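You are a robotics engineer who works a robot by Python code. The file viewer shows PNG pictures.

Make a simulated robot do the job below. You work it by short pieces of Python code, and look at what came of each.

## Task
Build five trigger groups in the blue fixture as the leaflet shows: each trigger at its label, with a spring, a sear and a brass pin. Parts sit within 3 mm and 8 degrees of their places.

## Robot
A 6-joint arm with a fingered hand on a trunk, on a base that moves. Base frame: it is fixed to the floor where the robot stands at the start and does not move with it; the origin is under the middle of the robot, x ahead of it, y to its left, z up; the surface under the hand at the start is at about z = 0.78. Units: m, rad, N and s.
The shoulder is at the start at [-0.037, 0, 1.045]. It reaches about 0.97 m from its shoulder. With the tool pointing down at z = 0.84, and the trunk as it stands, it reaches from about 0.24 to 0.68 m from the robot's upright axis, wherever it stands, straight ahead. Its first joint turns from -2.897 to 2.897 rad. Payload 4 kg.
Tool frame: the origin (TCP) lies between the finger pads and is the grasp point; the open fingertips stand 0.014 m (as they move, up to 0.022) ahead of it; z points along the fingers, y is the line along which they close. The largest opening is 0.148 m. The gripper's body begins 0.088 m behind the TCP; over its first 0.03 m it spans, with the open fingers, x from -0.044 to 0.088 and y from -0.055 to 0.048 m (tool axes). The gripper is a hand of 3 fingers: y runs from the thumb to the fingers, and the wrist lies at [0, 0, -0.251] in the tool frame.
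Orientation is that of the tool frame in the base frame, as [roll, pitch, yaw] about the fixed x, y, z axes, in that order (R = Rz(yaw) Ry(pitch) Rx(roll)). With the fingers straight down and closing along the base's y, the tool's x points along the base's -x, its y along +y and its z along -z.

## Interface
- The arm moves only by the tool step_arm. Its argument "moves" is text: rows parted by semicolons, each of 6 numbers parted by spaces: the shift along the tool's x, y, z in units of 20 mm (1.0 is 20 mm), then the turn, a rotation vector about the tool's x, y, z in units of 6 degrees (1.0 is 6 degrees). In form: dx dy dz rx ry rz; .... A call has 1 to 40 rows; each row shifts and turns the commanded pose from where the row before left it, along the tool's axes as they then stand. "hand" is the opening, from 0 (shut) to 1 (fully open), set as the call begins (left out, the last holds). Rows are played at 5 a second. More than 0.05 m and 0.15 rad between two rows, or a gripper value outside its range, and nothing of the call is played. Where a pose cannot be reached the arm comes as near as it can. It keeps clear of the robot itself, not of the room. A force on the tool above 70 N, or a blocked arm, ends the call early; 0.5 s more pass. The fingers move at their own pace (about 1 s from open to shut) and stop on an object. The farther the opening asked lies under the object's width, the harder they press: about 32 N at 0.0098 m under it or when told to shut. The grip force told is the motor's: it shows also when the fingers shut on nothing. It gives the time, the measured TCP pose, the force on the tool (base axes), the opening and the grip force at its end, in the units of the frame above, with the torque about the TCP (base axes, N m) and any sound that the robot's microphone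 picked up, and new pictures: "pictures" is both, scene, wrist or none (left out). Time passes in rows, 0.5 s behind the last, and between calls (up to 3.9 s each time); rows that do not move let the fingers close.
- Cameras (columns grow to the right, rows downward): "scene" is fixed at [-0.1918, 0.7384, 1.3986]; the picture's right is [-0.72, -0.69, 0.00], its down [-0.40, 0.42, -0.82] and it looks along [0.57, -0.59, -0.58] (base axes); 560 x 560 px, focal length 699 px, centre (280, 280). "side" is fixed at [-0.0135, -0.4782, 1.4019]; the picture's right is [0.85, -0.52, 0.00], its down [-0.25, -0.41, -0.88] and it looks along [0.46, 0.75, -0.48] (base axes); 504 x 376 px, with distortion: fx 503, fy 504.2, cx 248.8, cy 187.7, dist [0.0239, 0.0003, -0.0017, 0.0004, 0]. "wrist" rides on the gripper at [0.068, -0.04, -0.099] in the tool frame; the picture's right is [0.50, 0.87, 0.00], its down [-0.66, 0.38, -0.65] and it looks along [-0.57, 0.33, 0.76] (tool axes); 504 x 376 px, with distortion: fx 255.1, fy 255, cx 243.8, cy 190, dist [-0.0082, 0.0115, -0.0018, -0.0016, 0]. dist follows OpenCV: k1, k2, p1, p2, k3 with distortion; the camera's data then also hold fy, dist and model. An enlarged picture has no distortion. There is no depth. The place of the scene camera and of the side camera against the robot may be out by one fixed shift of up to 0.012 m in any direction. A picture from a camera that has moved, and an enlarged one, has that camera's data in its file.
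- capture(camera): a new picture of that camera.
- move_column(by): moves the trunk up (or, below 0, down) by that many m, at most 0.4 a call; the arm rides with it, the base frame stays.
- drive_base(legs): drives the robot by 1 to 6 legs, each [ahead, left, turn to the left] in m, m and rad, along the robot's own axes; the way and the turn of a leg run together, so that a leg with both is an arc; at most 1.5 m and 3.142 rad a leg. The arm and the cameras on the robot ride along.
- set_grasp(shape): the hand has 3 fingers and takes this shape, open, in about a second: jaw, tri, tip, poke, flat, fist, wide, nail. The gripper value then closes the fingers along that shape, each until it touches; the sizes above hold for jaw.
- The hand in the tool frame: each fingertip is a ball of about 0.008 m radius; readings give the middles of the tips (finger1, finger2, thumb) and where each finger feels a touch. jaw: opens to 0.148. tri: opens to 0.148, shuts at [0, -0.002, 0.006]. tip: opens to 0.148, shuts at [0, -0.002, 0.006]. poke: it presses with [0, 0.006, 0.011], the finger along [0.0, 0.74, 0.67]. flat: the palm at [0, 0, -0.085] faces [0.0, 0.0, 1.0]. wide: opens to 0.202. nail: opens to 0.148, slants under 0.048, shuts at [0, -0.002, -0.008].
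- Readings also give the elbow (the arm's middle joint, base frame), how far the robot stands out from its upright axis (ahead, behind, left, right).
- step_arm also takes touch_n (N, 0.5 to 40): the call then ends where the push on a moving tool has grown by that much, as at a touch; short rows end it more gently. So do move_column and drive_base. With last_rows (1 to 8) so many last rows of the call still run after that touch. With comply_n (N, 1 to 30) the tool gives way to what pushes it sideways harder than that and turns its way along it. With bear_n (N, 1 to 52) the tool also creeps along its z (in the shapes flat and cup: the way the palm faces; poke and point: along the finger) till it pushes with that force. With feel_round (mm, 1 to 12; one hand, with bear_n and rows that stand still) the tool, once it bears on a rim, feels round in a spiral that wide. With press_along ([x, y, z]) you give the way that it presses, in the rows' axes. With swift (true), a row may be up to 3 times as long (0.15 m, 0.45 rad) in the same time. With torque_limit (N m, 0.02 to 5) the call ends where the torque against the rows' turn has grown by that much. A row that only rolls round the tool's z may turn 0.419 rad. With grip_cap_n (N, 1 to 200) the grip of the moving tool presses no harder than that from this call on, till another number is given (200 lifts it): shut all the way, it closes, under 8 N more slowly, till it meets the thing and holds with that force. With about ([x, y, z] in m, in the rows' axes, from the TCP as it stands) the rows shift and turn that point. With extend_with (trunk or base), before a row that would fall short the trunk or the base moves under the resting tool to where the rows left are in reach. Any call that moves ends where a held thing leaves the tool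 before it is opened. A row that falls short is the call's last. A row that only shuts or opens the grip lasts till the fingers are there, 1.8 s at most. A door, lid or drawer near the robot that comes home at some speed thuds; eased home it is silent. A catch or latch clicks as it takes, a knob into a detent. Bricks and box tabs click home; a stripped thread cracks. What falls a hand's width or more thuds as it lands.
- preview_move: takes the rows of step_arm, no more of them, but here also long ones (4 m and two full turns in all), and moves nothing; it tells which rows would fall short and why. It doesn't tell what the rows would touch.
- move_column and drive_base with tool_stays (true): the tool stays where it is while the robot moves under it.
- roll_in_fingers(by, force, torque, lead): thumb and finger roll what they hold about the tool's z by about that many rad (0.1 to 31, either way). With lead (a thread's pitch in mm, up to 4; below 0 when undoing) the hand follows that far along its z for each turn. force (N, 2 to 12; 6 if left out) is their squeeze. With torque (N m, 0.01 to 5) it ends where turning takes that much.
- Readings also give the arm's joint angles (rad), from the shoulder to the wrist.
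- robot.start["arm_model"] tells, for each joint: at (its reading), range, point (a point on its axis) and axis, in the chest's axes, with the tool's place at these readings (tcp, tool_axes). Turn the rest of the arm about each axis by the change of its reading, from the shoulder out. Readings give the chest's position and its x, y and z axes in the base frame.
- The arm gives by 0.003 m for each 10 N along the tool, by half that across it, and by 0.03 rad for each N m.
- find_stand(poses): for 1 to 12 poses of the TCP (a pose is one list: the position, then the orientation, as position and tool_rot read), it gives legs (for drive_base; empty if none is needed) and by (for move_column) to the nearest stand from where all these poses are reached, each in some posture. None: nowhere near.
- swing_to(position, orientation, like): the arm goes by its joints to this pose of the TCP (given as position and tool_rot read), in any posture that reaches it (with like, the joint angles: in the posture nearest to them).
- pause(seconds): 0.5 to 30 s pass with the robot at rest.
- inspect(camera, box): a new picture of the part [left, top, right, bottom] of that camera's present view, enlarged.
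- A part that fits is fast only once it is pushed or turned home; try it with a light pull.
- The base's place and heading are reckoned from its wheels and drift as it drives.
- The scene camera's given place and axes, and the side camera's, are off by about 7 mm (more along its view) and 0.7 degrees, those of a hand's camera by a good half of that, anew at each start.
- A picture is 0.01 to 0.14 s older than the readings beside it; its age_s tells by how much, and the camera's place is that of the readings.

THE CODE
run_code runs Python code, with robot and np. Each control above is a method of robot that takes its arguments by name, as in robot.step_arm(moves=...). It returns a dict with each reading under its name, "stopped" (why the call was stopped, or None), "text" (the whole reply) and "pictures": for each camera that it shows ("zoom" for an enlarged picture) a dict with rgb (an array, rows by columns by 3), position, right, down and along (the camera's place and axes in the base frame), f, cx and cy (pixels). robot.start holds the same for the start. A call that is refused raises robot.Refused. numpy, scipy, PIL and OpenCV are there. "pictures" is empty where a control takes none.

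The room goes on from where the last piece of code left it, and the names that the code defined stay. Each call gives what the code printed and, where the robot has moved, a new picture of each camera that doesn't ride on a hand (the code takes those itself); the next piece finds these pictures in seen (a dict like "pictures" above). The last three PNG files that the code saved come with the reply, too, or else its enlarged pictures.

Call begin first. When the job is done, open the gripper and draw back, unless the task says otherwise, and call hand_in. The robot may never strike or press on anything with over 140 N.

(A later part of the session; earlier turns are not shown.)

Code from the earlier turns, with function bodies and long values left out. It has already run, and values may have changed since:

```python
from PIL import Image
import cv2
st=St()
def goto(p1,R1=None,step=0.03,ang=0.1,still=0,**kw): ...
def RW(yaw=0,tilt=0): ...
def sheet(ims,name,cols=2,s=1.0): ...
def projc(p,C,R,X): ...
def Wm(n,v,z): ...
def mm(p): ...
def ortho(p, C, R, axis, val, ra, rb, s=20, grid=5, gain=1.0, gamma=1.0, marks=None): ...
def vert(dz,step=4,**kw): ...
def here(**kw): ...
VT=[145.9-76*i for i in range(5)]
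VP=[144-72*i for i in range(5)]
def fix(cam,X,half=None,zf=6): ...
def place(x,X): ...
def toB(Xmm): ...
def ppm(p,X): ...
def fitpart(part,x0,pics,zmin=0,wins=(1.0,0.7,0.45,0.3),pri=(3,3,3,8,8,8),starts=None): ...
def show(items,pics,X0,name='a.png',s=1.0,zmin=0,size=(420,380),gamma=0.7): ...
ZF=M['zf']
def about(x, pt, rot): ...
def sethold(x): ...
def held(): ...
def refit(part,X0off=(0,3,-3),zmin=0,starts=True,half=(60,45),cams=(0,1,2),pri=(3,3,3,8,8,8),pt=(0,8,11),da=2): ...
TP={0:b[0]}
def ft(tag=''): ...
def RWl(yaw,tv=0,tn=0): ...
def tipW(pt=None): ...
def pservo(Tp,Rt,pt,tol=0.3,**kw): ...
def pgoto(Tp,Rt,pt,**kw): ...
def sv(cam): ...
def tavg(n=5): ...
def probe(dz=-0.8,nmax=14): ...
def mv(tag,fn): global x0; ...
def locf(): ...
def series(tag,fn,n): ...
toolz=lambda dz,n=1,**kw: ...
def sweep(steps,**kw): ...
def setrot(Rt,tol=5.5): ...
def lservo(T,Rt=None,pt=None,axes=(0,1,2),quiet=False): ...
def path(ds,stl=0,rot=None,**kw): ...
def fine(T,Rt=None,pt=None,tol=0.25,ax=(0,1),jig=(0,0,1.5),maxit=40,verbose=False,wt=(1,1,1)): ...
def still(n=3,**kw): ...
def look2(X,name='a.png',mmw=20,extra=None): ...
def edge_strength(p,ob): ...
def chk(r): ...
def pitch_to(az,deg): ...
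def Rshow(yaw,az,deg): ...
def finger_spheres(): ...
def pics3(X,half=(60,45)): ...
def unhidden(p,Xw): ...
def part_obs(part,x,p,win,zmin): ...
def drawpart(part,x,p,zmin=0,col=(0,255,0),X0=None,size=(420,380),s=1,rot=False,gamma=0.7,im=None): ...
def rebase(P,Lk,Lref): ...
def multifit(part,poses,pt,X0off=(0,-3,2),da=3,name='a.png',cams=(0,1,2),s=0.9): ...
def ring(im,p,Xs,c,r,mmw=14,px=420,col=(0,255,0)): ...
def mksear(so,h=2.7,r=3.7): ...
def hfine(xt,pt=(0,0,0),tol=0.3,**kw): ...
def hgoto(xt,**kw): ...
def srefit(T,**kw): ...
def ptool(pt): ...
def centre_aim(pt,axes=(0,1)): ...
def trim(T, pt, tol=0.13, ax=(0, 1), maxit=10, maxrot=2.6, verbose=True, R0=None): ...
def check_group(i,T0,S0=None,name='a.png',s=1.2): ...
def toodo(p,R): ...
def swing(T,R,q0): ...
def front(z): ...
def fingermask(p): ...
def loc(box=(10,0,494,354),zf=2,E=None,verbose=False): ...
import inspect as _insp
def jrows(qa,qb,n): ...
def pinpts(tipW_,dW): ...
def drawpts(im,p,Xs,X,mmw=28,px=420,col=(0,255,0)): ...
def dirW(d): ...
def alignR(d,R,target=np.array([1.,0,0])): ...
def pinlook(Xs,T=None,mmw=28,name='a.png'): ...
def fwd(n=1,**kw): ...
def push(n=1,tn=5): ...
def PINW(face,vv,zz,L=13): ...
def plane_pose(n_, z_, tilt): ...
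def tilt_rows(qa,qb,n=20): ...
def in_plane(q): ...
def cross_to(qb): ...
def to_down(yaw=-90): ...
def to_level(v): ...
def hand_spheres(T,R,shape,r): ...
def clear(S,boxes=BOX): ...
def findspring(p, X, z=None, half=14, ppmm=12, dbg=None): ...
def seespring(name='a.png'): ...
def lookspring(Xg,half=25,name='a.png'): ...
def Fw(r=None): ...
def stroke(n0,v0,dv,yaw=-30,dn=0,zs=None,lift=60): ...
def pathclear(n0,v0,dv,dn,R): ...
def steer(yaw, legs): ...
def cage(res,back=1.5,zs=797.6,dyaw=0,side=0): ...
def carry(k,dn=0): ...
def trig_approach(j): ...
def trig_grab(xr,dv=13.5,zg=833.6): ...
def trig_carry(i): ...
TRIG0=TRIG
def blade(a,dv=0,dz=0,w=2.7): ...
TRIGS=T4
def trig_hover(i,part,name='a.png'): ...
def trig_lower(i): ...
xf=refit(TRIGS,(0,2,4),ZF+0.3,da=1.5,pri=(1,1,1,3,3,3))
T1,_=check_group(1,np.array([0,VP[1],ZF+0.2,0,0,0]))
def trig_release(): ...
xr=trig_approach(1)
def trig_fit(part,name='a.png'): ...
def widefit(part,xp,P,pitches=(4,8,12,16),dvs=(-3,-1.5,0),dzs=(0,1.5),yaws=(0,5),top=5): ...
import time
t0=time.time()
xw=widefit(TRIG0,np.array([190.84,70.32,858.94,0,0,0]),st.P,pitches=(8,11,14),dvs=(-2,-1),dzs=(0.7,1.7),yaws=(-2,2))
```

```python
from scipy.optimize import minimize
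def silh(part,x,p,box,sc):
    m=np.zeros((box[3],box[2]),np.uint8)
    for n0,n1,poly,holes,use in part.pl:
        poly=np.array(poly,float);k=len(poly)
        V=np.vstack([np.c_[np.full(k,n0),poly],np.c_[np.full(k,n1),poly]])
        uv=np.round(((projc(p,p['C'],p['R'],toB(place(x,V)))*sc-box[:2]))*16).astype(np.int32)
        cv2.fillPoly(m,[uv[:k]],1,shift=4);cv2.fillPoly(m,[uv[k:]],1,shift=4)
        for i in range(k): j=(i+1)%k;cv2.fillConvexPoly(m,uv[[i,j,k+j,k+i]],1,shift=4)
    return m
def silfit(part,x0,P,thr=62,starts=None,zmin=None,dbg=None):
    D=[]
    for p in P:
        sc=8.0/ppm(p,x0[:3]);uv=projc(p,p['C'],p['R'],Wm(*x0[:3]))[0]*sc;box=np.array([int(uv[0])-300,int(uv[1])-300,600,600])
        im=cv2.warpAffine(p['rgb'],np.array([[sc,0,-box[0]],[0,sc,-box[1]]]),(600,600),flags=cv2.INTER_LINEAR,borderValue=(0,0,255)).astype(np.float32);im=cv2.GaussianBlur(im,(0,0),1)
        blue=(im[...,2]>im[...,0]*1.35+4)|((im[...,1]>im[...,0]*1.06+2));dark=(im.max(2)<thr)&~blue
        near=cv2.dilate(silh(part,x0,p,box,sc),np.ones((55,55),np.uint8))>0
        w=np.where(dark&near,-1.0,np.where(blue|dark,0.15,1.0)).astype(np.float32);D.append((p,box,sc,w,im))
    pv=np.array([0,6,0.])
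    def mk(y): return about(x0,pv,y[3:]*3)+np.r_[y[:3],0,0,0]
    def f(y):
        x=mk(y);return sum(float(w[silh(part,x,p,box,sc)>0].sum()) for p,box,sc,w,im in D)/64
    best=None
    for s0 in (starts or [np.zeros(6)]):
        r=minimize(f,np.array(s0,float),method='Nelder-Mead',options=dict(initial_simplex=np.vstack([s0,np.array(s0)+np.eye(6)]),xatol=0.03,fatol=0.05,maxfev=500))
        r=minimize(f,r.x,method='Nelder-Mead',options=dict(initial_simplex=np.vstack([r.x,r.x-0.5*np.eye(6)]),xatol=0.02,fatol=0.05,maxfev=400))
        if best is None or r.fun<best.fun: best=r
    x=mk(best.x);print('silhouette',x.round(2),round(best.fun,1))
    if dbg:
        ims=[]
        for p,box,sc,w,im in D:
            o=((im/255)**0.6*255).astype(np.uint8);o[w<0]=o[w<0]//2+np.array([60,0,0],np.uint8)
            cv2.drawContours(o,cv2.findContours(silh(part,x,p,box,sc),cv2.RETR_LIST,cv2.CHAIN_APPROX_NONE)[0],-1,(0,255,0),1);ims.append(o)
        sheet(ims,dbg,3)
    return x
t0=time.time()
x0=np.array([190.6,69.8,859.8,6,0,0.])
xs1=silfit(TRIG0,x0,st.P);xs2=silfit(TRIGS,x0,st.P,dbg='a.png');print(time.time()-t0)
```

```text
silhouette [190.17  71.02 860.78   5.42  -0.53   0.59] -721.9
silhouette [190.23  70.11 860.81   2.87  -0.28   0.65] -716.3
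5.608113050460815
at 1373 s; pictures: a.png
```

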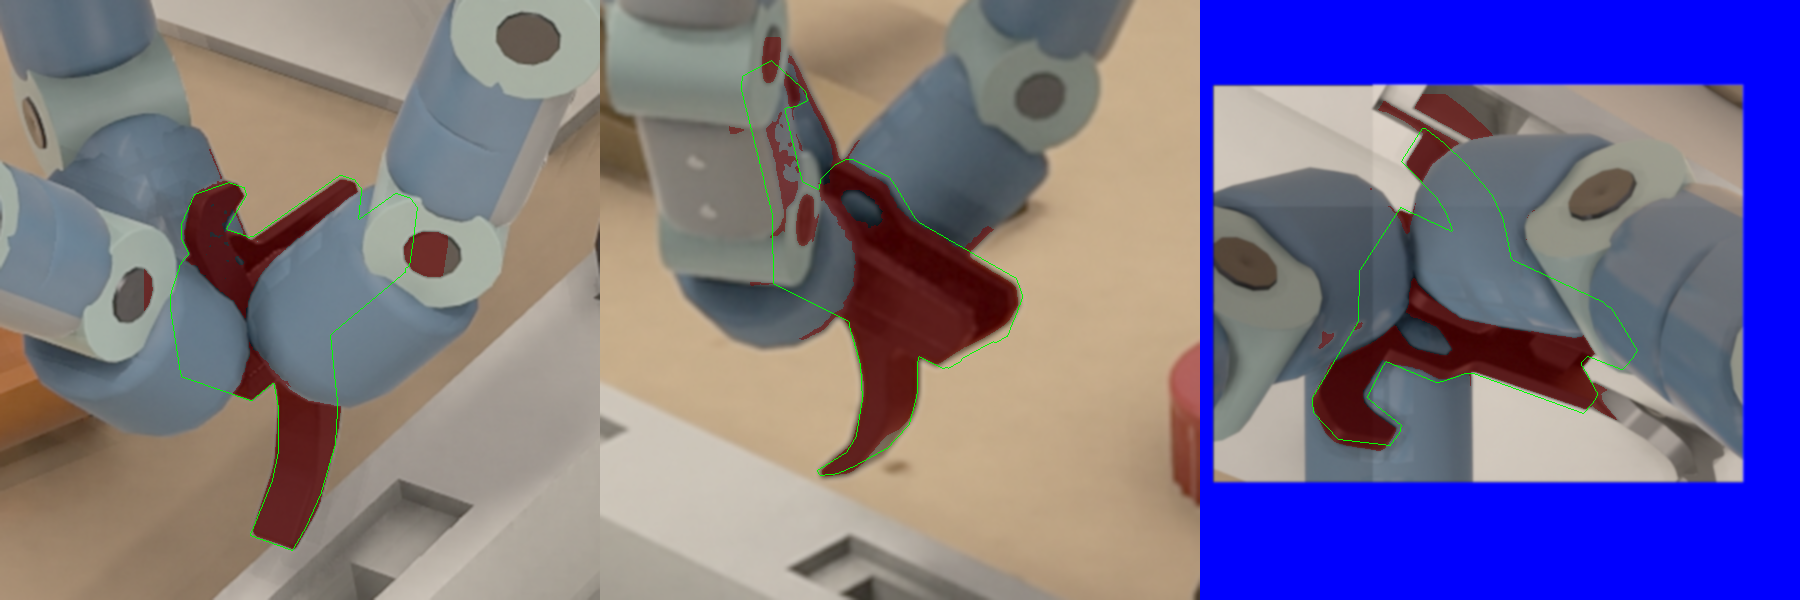

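```python
T2=blade(2.0,0,0,2.8)
xs=silfit(T2,(xs1+xs2)/2,st.P);b=fitpart(T2,xs,st.P,0,wins=(0.5,0.4,0.3),pri=(1,1,1,3,3,3));print(b[0].round(2),b[1]);sethold(xs)
def trig_carry(i,part,black):
    x=mm(st.L['vp']);chk(goto(Wm(x[0],x[1],895),RW(-180),step=0.006))
    chk(goto(Wm(45,VP[i]+13,892),RW(-180),step=0.008,still=2));ft();x=here();shots=[]
    for yaw in (-235,-130,-180):
        chk(goto(Wm(*x),RW(yaw),ang=0.06,step=0.01));here();xp=held();shots.append((st.L,pics3(place(xp,np.array([0,3,-3.])))))
    allp=[p for L,P in shots for p in rebase(P,L,st.L)];st.allp=allp
    if black:
        xs=silfit(part,xp,allp);b=fitpart(part,xs,allp,0,wins=(0.5,0.4,0.3),pri=(1,1,1,3,3,3))
    else:
        sts=[about(xp,(0,8,11),r_)-xp for r_ in [(0,0,0),(2,0,0),(-2,0,0),(0,0,2),(0,0,-2),(0,2,0),(0,-2,0)]];b=fitpart(part,xp,allp,0,starts=sts);xs=b[0]
    print('pred',xp.round(2),'edges',b[0].round(2),round(b[1]),b[2]);xm=(xs+b[0])/2;sethold(xm)
    sheet([drawpart(part,xm,p,0,(0,255,0),place(xm,np.array([0,3,-5.])),(360,300),{'scene':1.5,'side':2.3,'wrist':0.6}[p['cam']]*0.8,p['cam']=='wrist') for p in allp],'a.png',3)
trig_carry(2,T2,True)
```

```text
silhouette [190.23  70.57 860.78   4.21  -0.39   0.93] -722.9
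[190.07  70.6  860.6    4.11  -0.23   0.68] 228.34187052259483
 r [10.8 11.3  7.8] z [5.9 5.7 4. ] w 0.0069 gf 3.9 F [-0.3, 0.4, -0.1] touch [[4.5, 3.7, 4.6], [-6.2, 3.8, 4.8], [-0.1, -1.5, 3.1]]
silhouette [ 41.17   0.21 877.48   3.98  -0.09   1.21] -1623.7
pred [ 41.2    0.49 877.3    3.99  -0.46   1.11] edges [ 41.12   0.12 877.37   3.95  -0.11   0.81] 729 [96, 198, 258, 131, 93, 277, 154, 151, 269]
at 1392 s; pictures: scene, side, a.png
```

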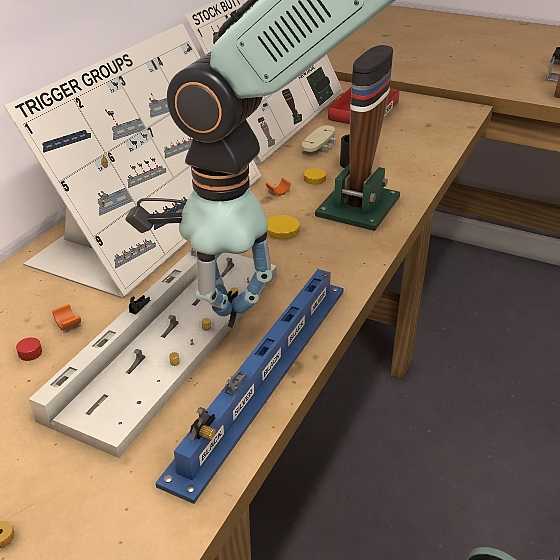

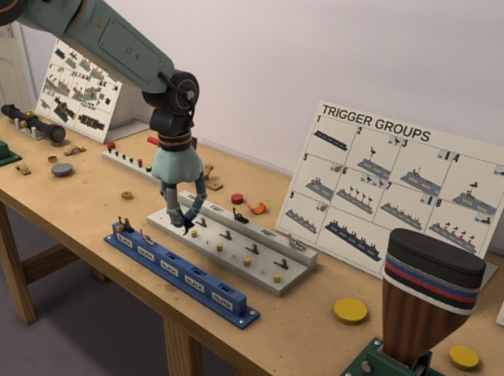

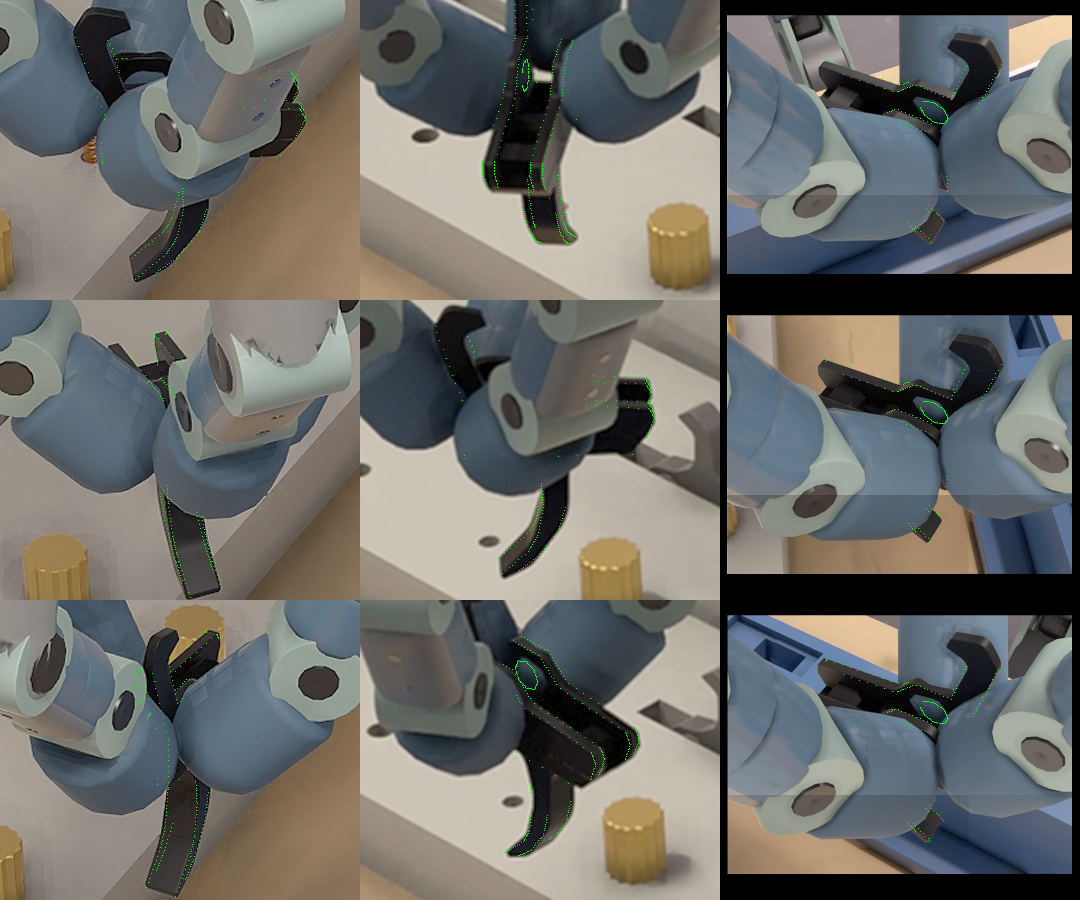

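```python
def trig_hover(i,part,name='a.png',pitch=0):
    hgoto(np.array([0,VP[i],ZF+45,pitch,0,0]),step=0.006,ang=0.05);here()
    hgoto(np.array([0,VP[i],ZF+34,pitch,0,0]),step=0.004,ang=0.05,touch_n=4)
    hfine(np.array([0,VP[i],ZF+33,pitch,0,0]),pt=(0,5,-10),tol=0.45,wt=(1,0.6,1))
    for k in range(3):
        r=chk(vert(-9,step=3,touch_n=3,stl=1));here();xh=held();print((xh-[0,VP[i],ZF,0,0,0]).round(2),r['stopped'],Fw())
        if r['stopped']: break
        if abs(xh[0])>0.75 or abs(xh[1]-VP[i])>1.0: hfine(np.array([0,VP[i],xh[2],pitch,0,0]),tol=0.5)
    xh=refit(part,(0,2,0),ZF+0.3,starts=False,pri=(0.5,0.5,0.5,1.5,1.5,1.5));show([(part,xh)],st.P,np.array([0,VP[i],ZF+4]),name,1.0,zmin=ZF);return xh
def trig_lower(i,pitch=0):
    hfine(np.array([0,VP[i],ZF+5.5,pitch,0,0]),tol=0.25,wt=(1,0.6,1))
    for k in range(9):
        r=chk(vert(-1,stl=3,touch_n=4));here();xh=held();F=Fw();print((xh-[0,VP[i],ZF,0,0,0]).round(2),F,r['stopped'],np.round(np.array([t if t else [0,0,0] for t in r['touch']])*1e3,1).tolist())
        if r['stopped'] or F[2]>1.6 or xh[2]<ZF-0.8: break
    return xh
xh=trig_hover(2,T2,'b.png',1.5)
assert abs(xh[5])<1.5 and xh[2]<ZF+8.5
xh=trig_lower(2,1.5)
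xf=refit(T2,(0,2,4),ZF+0.3,starts=False,pri=(1,1,1,3,3,3));show([(T2,xf)],st.P,np.array([0,VP[2],ZF+4]),'a.png',1.0,zmin=ZF)
```

```text
fine 2 err [ 0.3  -0.08 -0.26] [-1.1 -4.4  1.2]
[-0.27  0.04 26.63  1.37 -0.25  0.09] stopped in row 4: the force on the tool changed by as much as was asked; the commanded pose now lies on the row's line, as far along as the tool got [-0.4  0.3  1. ]
tcp [  0.61  13.99 863.12] pred [ -0.27   0.07 849.07   1.37  -0.25   0.09] fit [ -0.69  -0.17 849.32   1.62  -1.42  -2.59] 178 [106, 141, 179]
Traceback (most recent call last):
  File "code175", line 17, in <module>
    assert abs(xh[5])<1.5 and xh[2]<ZF+8.5
           ^^^^^^^^^^^^^^^^^^^^^^^^^^^^^^^
AssertionError
at 1401 s; pictures: scene, side, b.png
```

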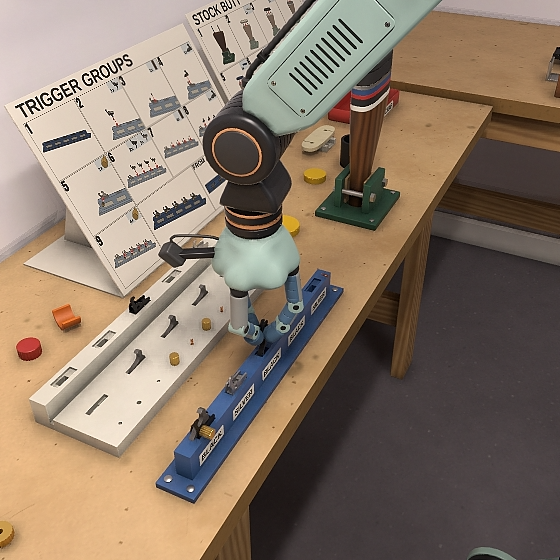

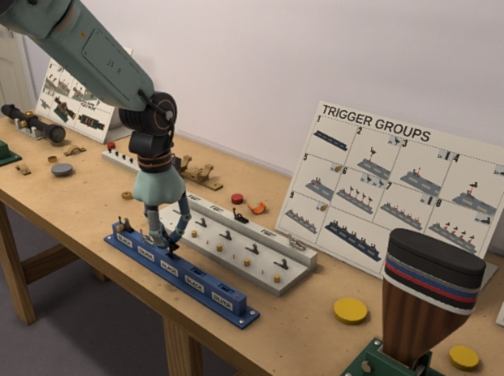

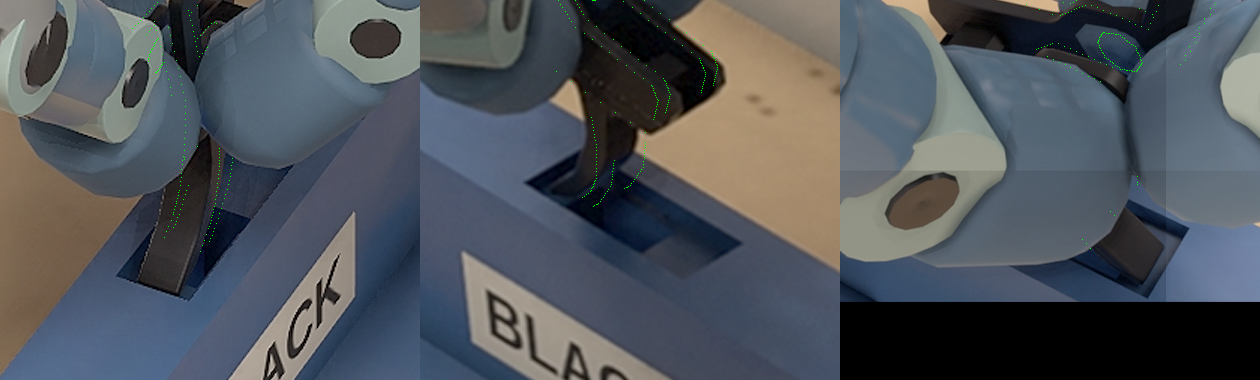

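```python
chk(vert(14,step=2,stl=2));ft();here();xp=held();P=pics3(xp[:3]+[0,3,-3]);st.P=P
xs=silfit(T2,about(xp,(0,9.55,8),(5,0,0)),P,dbg='a.png',starts=[np.zeros(6),np.array([0,0,0,1.5,0,0])]);b=fitpart(T2,xs,P,0,wins=(0.5,0.4,0.3),pri=(1,1,1,3,3,3));print(b[0].round(2),b[1]);sethold((xs+b[0])/2)
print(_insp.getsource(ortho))
ps=fix('scene',(0,VP[3],ZF));pd_=fix('side',(0,VP[3],ZF))
o1=ortho(ps,ps['C'],ps['R'],2,ZF-3,(-10,10),(VP[3]-20,VP[3]+20),gamma=0.6);o2=ortho(pd_,pd_['C'],pd_['R'],2,ZF-3,(-10,10),(VP[3]-20,VP[3]+20),gamma=0.6)
Image.fromarray(np.hstack([o1,o2])).save('b.png')
```

```text
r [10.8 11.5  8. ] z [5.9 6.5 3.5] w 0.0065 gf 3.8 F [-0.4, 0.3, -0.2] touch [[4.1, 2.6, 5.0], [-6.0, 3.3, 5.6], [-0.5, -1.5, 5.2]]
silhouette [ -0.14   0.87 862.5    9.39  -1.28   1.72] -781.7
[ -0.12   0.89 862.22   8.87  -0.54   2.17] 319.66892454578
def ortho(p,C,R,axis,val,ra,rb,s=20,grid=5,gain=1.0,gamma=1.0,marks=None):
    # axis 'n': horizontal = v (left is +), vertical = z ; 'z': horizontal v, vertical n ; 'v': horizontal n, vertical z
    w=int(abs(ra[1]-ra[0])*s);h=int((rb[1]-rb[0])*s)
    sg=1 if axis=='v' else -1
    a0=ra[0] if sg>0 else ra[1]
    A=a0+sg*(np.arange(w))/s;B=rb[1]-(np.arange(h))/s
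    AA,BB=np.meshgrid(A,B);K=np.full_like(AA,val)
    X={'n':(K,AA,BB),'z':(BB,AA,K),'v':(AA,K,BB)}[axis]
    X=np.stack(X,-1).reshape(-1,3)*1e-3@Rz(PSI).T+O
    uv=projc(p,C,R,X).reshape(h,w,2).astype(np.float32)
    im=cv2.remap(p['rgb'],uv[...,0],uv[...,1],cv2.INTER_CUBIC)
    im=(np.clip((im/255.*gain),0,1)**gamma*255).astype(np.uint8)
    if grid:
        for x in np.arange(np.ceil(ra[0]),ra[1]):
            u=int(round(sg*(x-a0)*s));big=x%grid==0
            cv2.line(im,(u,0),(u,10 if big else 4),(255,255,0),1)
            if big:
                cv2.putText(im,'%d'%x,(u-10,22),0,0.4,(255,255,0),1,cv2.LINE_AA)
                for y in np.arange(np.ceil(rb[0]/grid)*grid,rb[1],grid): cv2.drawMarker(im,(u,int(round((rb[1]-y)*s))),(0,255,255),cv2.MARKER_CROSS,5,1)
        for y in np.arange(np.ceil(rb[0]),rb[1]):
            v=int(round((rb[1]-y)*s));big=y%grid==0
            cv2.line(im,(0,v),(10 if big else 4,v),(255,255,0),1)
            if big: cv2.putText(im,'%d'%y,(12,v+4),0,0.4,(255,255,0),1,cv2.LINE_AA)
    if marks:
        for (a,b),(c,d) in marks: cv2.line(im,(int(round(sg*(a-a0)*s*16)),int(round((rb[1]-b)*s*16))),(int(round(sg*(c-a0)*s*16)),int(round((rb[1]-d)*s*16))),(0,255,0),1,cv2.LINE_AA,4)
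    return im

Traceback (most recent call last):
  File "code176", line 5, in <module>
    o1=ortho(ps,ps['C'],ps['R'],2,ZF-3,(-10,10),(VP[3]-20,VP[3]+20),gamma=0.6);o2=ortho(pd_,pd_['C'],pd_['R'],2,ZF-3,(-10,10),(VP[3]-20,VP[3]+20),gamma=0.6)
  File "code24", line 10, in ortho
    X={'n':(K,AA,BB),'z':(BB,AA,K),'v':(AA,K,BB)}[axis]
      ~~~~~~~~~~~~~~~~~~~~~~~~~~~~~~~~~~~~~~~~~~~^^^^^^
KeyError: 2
at 1403 s; pictures: scene, side, a.png
```

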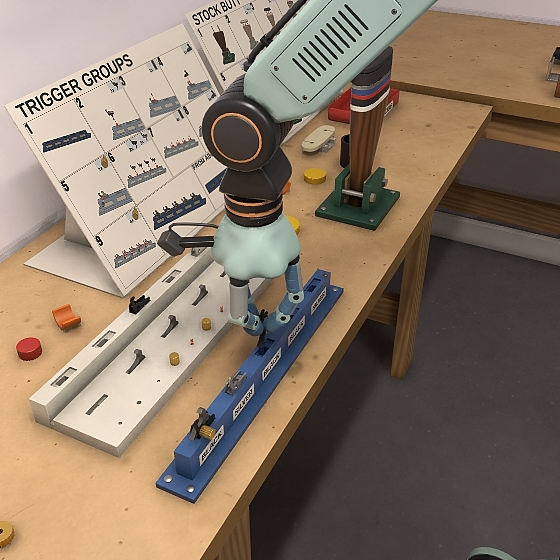

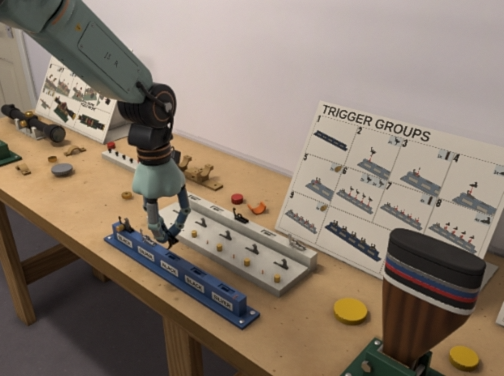

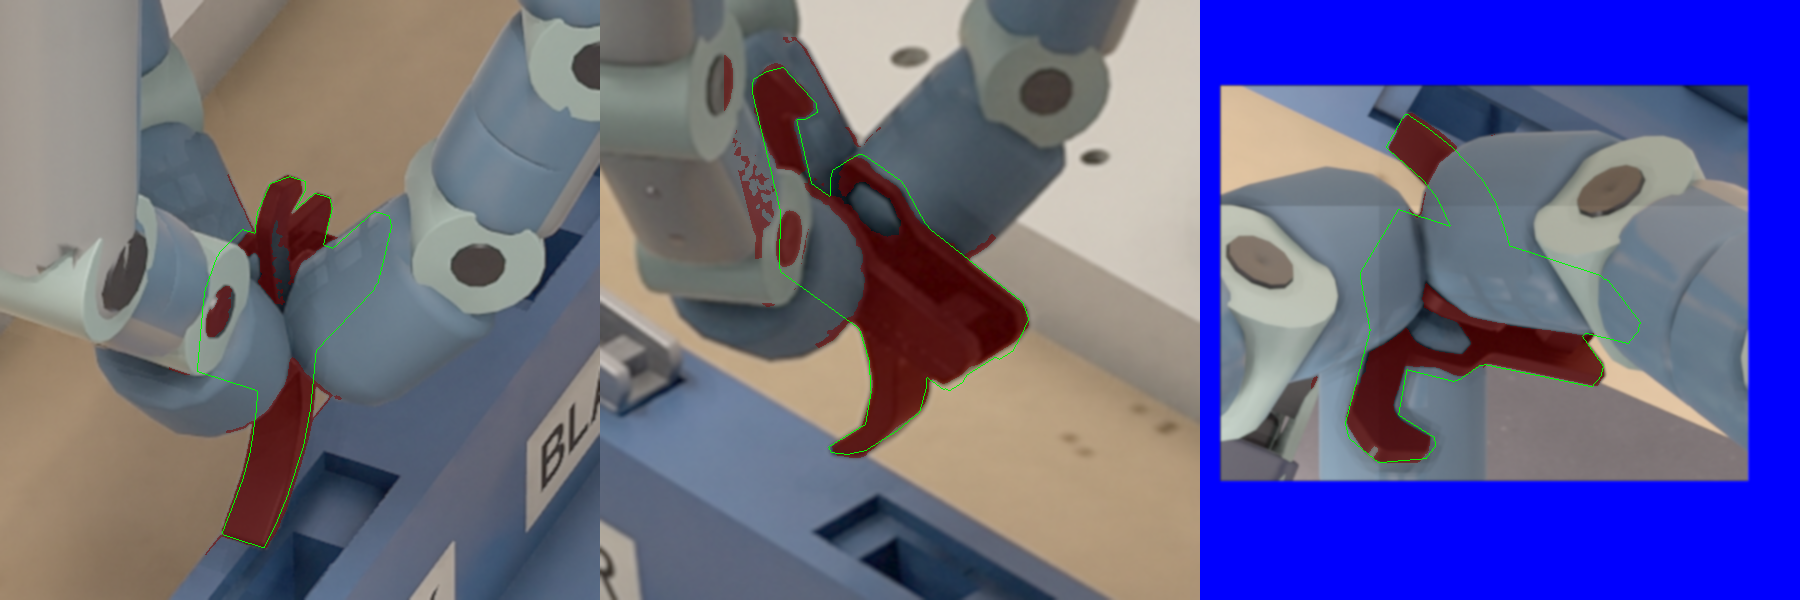

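```python
o1=ortho(ps,ps['C'],ps['R'],'z',ZF-3,(VP[3]-20,VP[3]+20),(-10,10),gamma=0.6);o2=ortho(pd_,pd_['C'],pd_['R'],'z',ZF-3,(VP[3]-20,VP[3]+20),(-10,10),gamma=0.6)
Image.fromarray(np.hstack([o1,o2])).save('b.png');print(np.array(T2.pl[2][2]).round(1),held().round(2),mm(st.L['vp']))
```

```text
[[  5.1  -3.2]
 [  5.   -5.6]
 [  2.9 -10.2]
 [  2.5 -15.3]
 [  3.4 -21.2]
 [  5.  -24.5]
 [ 10.1 -29.6]
 [  9.5 -30.1]
 [  6.5 -28.4]
 [  3.3 -25.6]
 [ -0.3 -20.4]
 [ -1.4 -15.4]
 [ -1.5  -3.4]] [ -0.13   0.88 862.36   9.13  -0.91   1.94] [  0.53252003  13.85428075 877.47184673]
at 1403 s; pictures: b.png
```

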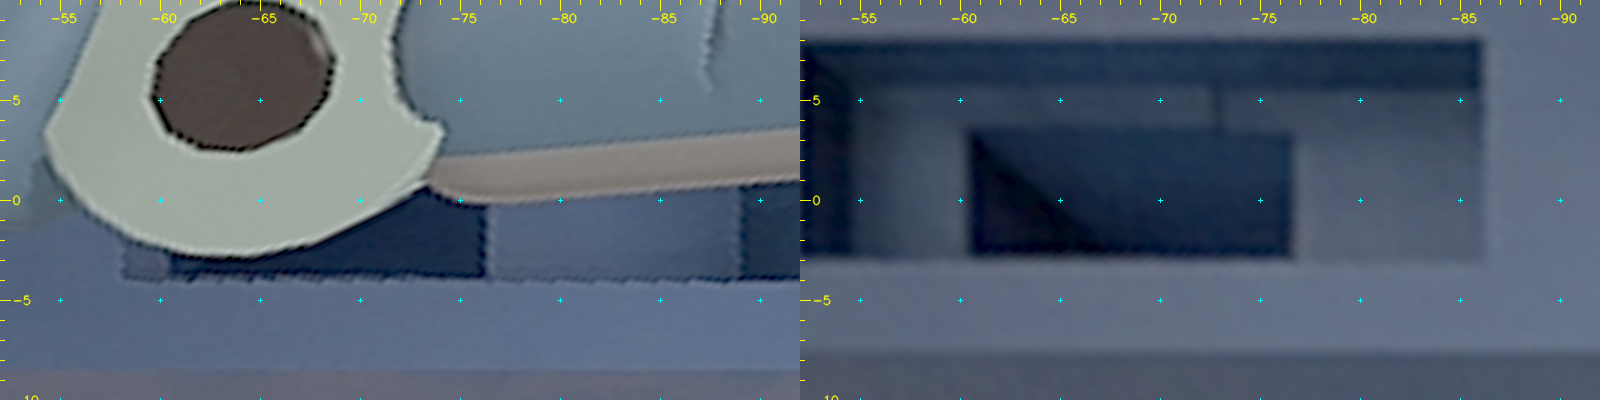

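```python
def trig_enter(i,part,pitch,dv,name='b.png'):
    hgoto(np.array([0,VP[i]+dv,ZF+40,pitch,0,0]),step=0.006,ang=0.04);here()
    hgoto(np.array([0,VP[i]+dv,ZF+34,pitch,0,0]),step=0.004,ang=0.05,touch_n=4)
    hfine(np.array([0,VP[i]+dv,ZF+32,pitch,0,0]),pt=(0,5,-10),tol=0.45,wt=(1,0.6,1))
    for k in range(4):
        r=chk(vert(-6,step=2,touch_n=3,stl=1));here();xh=held();print((xh-[0,VP[i],ZF,0,0,0]).round(2),'tip',(place(xh,[0,10.1,-29.6])-[0,VP[i],ZF]).round(1),r['stopped'],Fw())
        if r['stopped']: break
        if abs(xh[0])>0.6 or abs(xh[1]-VP[i]-dv)>0.9: hfine(np.array([0,VP[i]+dv,xh[2],pitch,0,0]),tol=0.45)
    here();xp=held();P=pics3(xp[:3]+[0,2,0]);st.P=P
    b=fitpart(part,xp,P,ZF+0.3,wins=(0.6,0.4,0.3),pri=(0.5,0.5,0.5,1.5,1.5,1.5));print('fit',(b[0]-[0,VP[i],ZF,0,0,0]).round(2),round(b[1]));show([(part,xp)],P,np.array([0,VP[i],ZF+8]),name,0.9,zmin=ZF);return b[0]
xh=trig_enter(2,T2,4.0,-2.3)
```

```text
fine 2 err [-0.19 -0.61  0.24] [ 1.6 -0.9 -0.6]
[ 0.44 -1.63 26.36  4.09 -0.06 -0.03] tip [ 0.5 10.6 -2.4] None [0.2 0.6 1.2]
[ 0.41 -1.56 26.06  4.08 -0.05 -0.03] tip [ 0.4 10.6 -2.7] stopped in row 3: the force on the tool changed by as much as was asked; the commanded pose now lies on the row's line, as far along as the tool got [0. 0. 3.]
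fit [ 0.44 -1.64 26.63  4.08  0.26  0.29] 306
at 1409 s; pictures: scene, side, b.png
```

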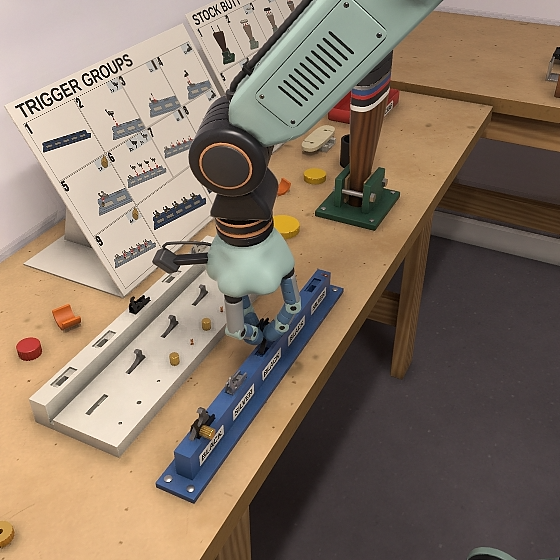

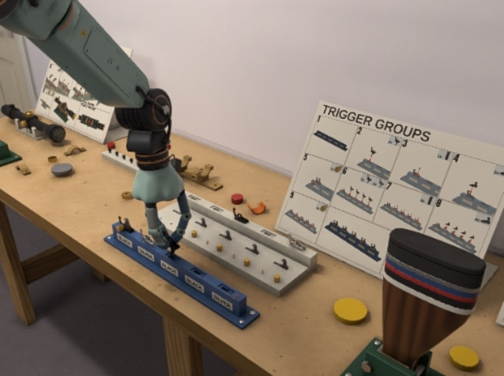

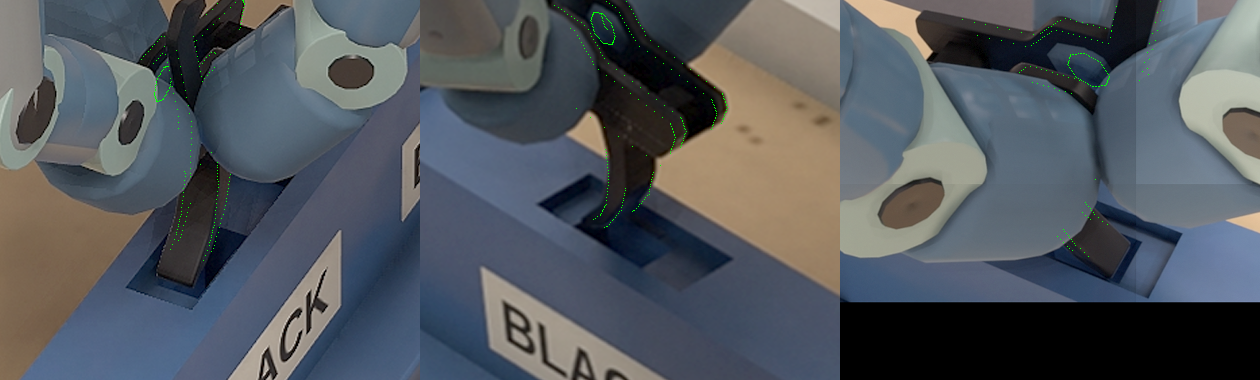

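```python
chk(vert(3,step=1,stl=1));here()
hfine(np.array([0,VP[2]-2.4,ZF+29,2.5,0,0]),pt=(0,10.1,-29.6),tol=0.35)
i=2
for k in range(5):
    r=chk(vert(-4,step=1,touch_n=3,stl=1));here();xh=held();print((xh-[0,VP[i],ZF,0,0,0]).round(2),'tip',(place(xh,[0,10.1,-29.6])-[0,VP[i],ZF]).round(1),r['stopped'],Fw())
    if r['stopped'] or Fw()[2]>1.5: break
xp=held();P=pics3(xp[:3]+[0,2,0]);st.P=P
b=fitpart(T2,xp,P,ZF+0.3,wins=(0.6,0.4,0.3),pri=(0.5,0.5,0.5,1.5,1.5,1.5));print('fit',(b[0]-[0,VP[i],ZF,0,0,0]).round(2),round(b[1]));show([(T2,xp)],P,np.array([0,VP[i],ZF+8]),'a.png',0.9,zmin=ZF)
```

```text
fine 0 err [-0.03  0.06  0.14] [ 5.3 -1.9 -1.6]
[ 0.09 -2.68 25.17  2.79 -0.13 -0.08] tip [ 0.2  8.9 -3.9] None [ 0.3  0.1 -0.4]
[-0.01 -2.76 20.93  2.79 -0.12 -0.09] tip [ 0.1  8.8 -8.1] None [-0.1  0.4  0.7]
[-0.14 -2.79 16.89  2.79 -0.03 -0.09] tip [ -0.1   8.7 -12.2] None [-0.4  0.5 -0.5]
[-0.53 -1.93 12.88  2.8  -0.12 -0.1 ] tip [ -0.5   9.6 -16.2] None [ 0.1 -0.1 -0.8]
[-0.33 -1.69  8.94  2.78 -0.12 -0.09] tip [ -0.3   9.8 -20.1] None [ 0.5 -0.3 -0.1]
fit [-0.27 -1.47  8.49  4.41 -0.32  0.11] 247
at 1418 s; pictures: scene, side, a.png
```

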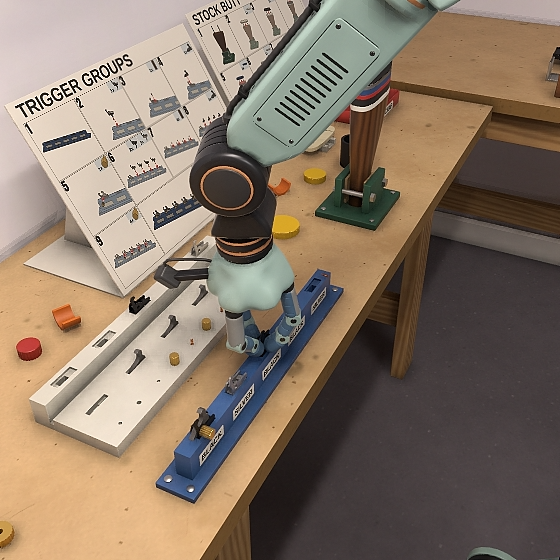

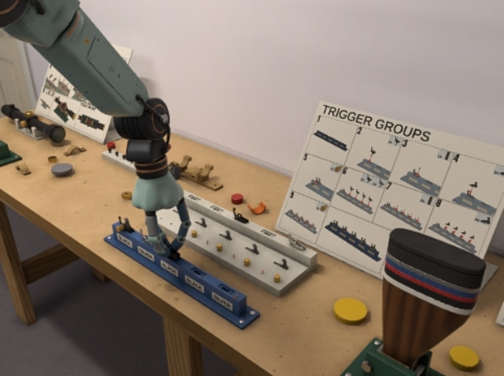

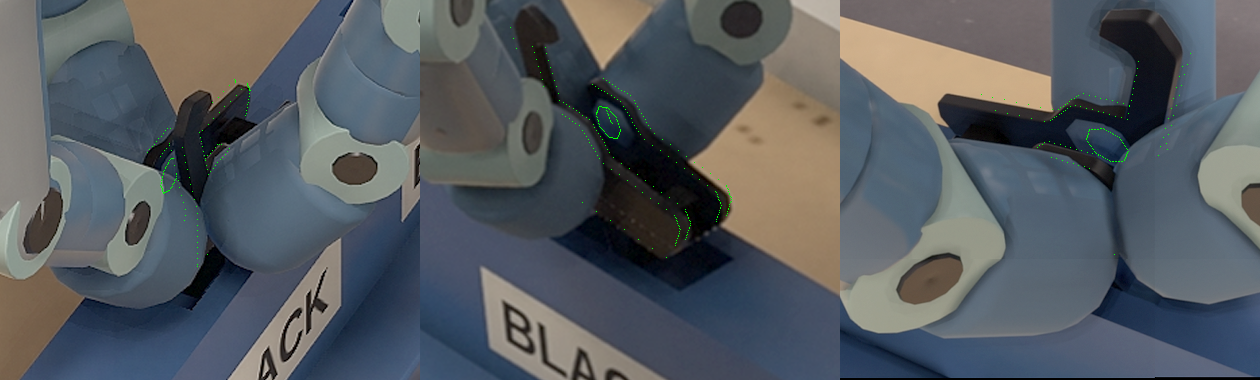

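```python
sts=[about(xp,(0,9.55,8),r_)-xp+[0,dv,0,0,0,0] for r_ in [(0,0,0),(2,0,0),(3.5,0,0)] for dv in (0,-0.6)]
b=fitpart(T2,xp,P,ZF+0.3,starts=sts,pri=(0.7,0.7,0.7,3,2,2));print('fit',(b[0]-[0,VP[i],ZF,0,0,0]).round(2),round(b[1]));sethold(b[0])
def trig_lower(i,pitch=0,dv=0,z0=5.5):
    hfine(np.array([0,VP[i]+dv,ZF+z0,pitch,0,0]),tol=0.22,wt=(1,0.4,1))
    for k in range(10):
        r=chk(vert(-1,stl=3,touch_n=4));here();xh=held();F=Fw();print((xh-[0,VP[i],ZF,0,0,0]).round(2),F,r['stopped'],np.round(np.array([t if t else [0,0,0] for t in r['touch']])*1e3,1).tolist())
        if r['stopped'] or F[2]>1.6 or xh[2]<ZF-0.8: break
    return xh
xh=trig_lower(2,3.0,-1.2,7.0)
xf=refit(T2,(0,2,4),ZF+0.3,starts=False,pri=(1,1,1,3,3,3));show([(T2,xf)],st.P,np.array([0,VP[2],ZF+4]),'a.png',1.0,zmin=ZF)
```

```text
fit [-0.33 -1.49  8.46  4.84  0.28  0.14] 270
fine 5 err [0.19 0.49 0.12] [-2.6  2.4  3.7]
[-0.25 -1.75  5.72  2.85  0.15  0.21] [ 0.6  0.7 -0.8] None [[5.4, 2.8, 5.2], [-5.9, 4.7, 6.7], [0.3, -1.6, 5.5]]
[-0.2  -1.76  5.81  2.86  0.16  0.21] [-0.3 -0.2 -0.7] None [[4.6, 2.3, 5.4], [-6.0, 2.7, 6.1], [-0.5, -2.6, 5.7]]
[-0.23 -1.8   3.98  2.85  0.14  0.22] [-0.2 -0.6  0.3] None [[5.3, 2.5, 5.5], [-5.8, 3.9, 6.3], [-0.8, -2.2, 6.3]]
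[-0.19 -1.51  2.97  2.84  0.16  0.21] [ 0.1 -0.9 -0.8] None [[4.9, 3.5, 5.5], [-5.2, 4.2, 6.2], [-0.8, -1.9, 6.9]]
[-0.26 -2.46  2.14  2.88  0.11  0.21] [-0.3  0.4  0.7] None [[4.5, 2.8, 5.2], [-6.8, 2.4, 7.6], [-0.6, -3.2, 7.8]]
[-0.26 -1.03  2.17  2.85  0.15  0.21] [ 0.5 -0.3  2.9] None [[5.1, 3.3, 6.3], [-7.5, 3.1, 8.4], [0.0, -3.7, 8.2]]
tcp [  1.04  13.83 838.13] pred [ -0.27  -0.98 824.58   2.84   0.15   0.21] fit [ -0.08  -1.07 824.78   2.89   0.04   0.82] 274 [104, 118, 235]
at 1432 s; pictures: scene, side, a.png
```

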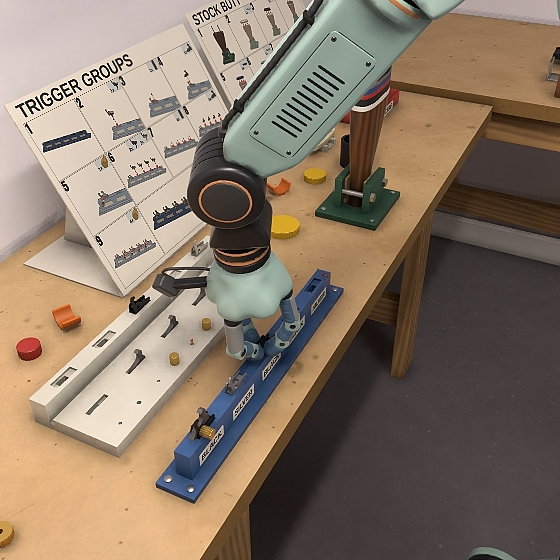

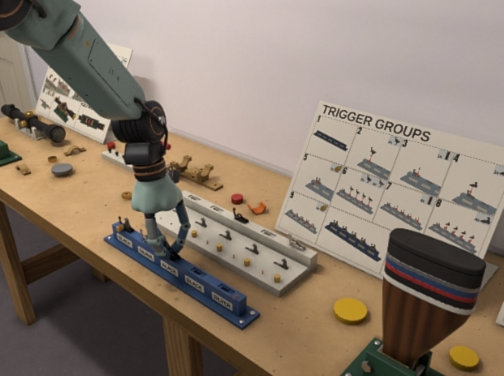

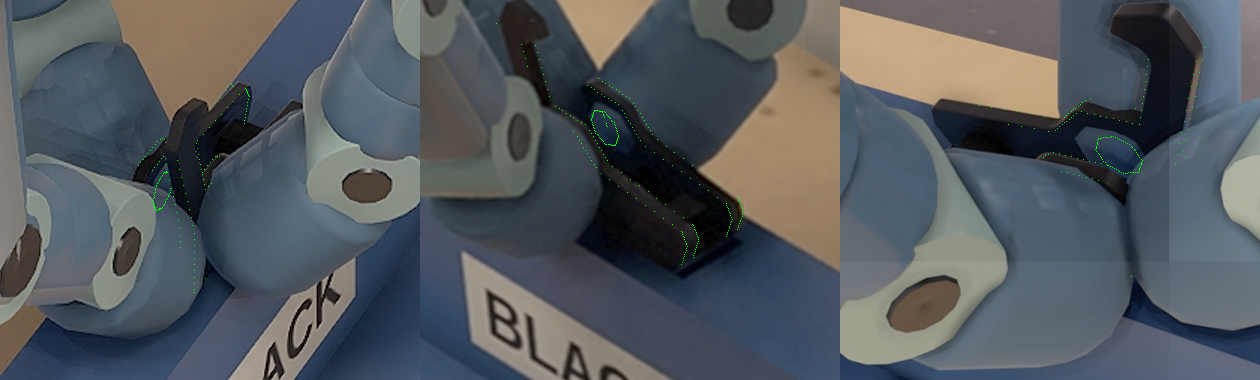

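```python
still(2,hand=0.075);print(Fw(),st.r.get('touch'))
trig_release()
TRIG=T2
TP[2],_=check_group(2,np.array([0,VP[2]-0.5,ZF+0.2,0,0,0]))
```

```text
[ 0.4 -0.2  1.7] [None, None, [-0.0005, -0.008, 0.0117]]
[ 0.2 -0.8  0.4] None
[-0.  -0.1  0.6] None
None
trigger rel [ 0.23 -1.25  0.09 -0.39  0.17 -0.47]
at 1446 s; pictures: scene, side, a.png
```

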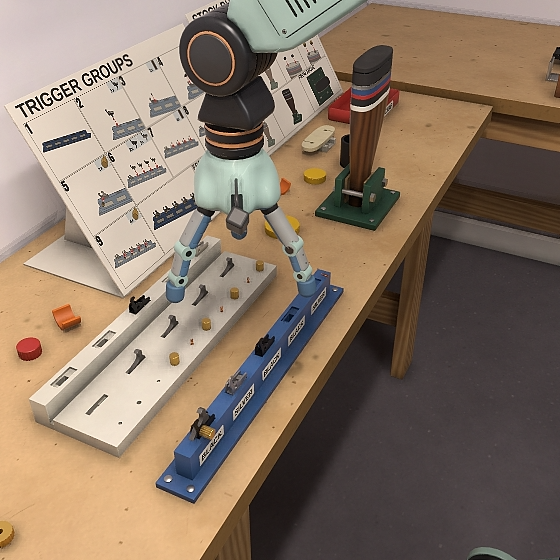

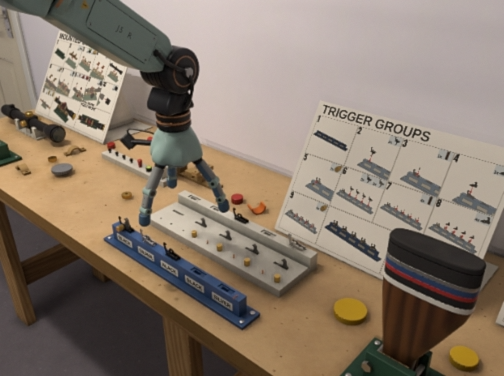

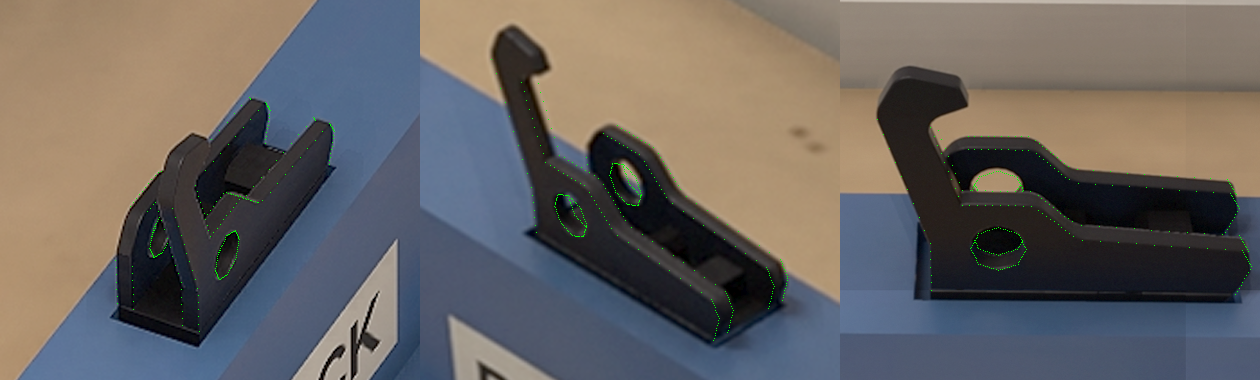

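```python
def trig_grab(xr,dv=13.5,zg=833.9):
    Rg=RW(-180);T=np.array([xr[0],xr[1]+dv,zg])
    goto(Wm(T[0],T[1],866),Rg,step=0.01);x=lservo((T[0],T[1],864),Rg,quiet=True)
    r=vert(-24,step=4,touch_n=4,stl=1);assert not r['stopped'] and not r.get('touch'),(r['stopped'],r.get('touch'))
    x=fine((T[0],T[1],zg+5),Rg,None,0.4,wt=(1,0.6,1))
    r=vert(round(zg-x[2])+1,step=2,touch_n=4,stl=2);x=here()
    for k in range(3):
        if x[2]>zg+0.55 and not r['stopped']: r=vert(-0.7,touch_n=4,stl=2);x=here()
    print('at',(x-T).round(2),r['stopped'],r.get('touch'))
    assert not r['stopped']
    still(10,hand=0.0,grip_cap_n=4);ft();here();sethold(xr)
    r=chk(vert(6,step=1));ft();r=chk(vert(36,step=3,stl=2));ft()
xr=trig_approach(2)
assert abs(xr[0]-191.1)<1 and abs(xr[1]-VT[2])<1.5
trig_grab(xr)
here();xp=held();P=pics3(xp[:3]+[0,3,0]);st.P=P
xs=silfit(T2,about(xp,(0,9.55,8),(6,0,0)),P,dbg='a.png',starts=[np.zeros(6),np.array([0,0,1,1.5,0,0])]);b=fitpart(T2,xs,P,0,wins=(0.5,0.4,0.3),pri=(1,1,1,3,3,3));print(xp.round(2),b[0].round(2),b[1]);sethold((xs+b[0])/2)
```

```text
[190.51   9.64 886.36] 174 [-0.012, 0.759, 0.0, 1.026, -0.003, 1.168, 1.602]
trigger [-0.09  0.14  0.01 -0.1   0.54 -0.08] 368 [227, 179, 333]
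fine 0 err [ 0.02  0.27 -0.26] [ 2.6  1.9 -1.1]
at [ 0.1  -0.35  0.34] None None
 r [11.3 11.7  5.5] z [5.9 6.5 5.9] w 0.0036 gf 3.4 F [0.0, -0.3, -0.5] touch [[4.6, 4.8, 5.6], [-4.3, 5.0, 6.0], [0.1, -1.9, 4.2]]
 r [11.3 11.7  5.5] z [5.9 6.5 5.9] w 0.0033 gf 3.6 F [-0.4, 0.2, -0.4] touch [[4.4, 5.8, 5.9], [-5.1, 5.1, 6.1], [0.1, -1.0, 4.3]]
 r [11.3 11.7  5.5] z [5.9 6.5 5.9] w 0.0033 gf 3.6 F [-0.6, 0.6, -1.0] touch [[4.7, 3.6, 6.0], [-4.8, 5.2, 6.4], [-0.1, -0.8, 4.6]]
silhouette [191.73  -6.23 858.2    7.96  -3.48   1.67] -604.6
[190.88  -6.5  858.2   -0.08   0.57  -0.06] [191.73  -6.48 858.03   8.27  -3.9    1.7 ] 190.15257919562828
at 1465 s; pictures: scene, side, a.png
```

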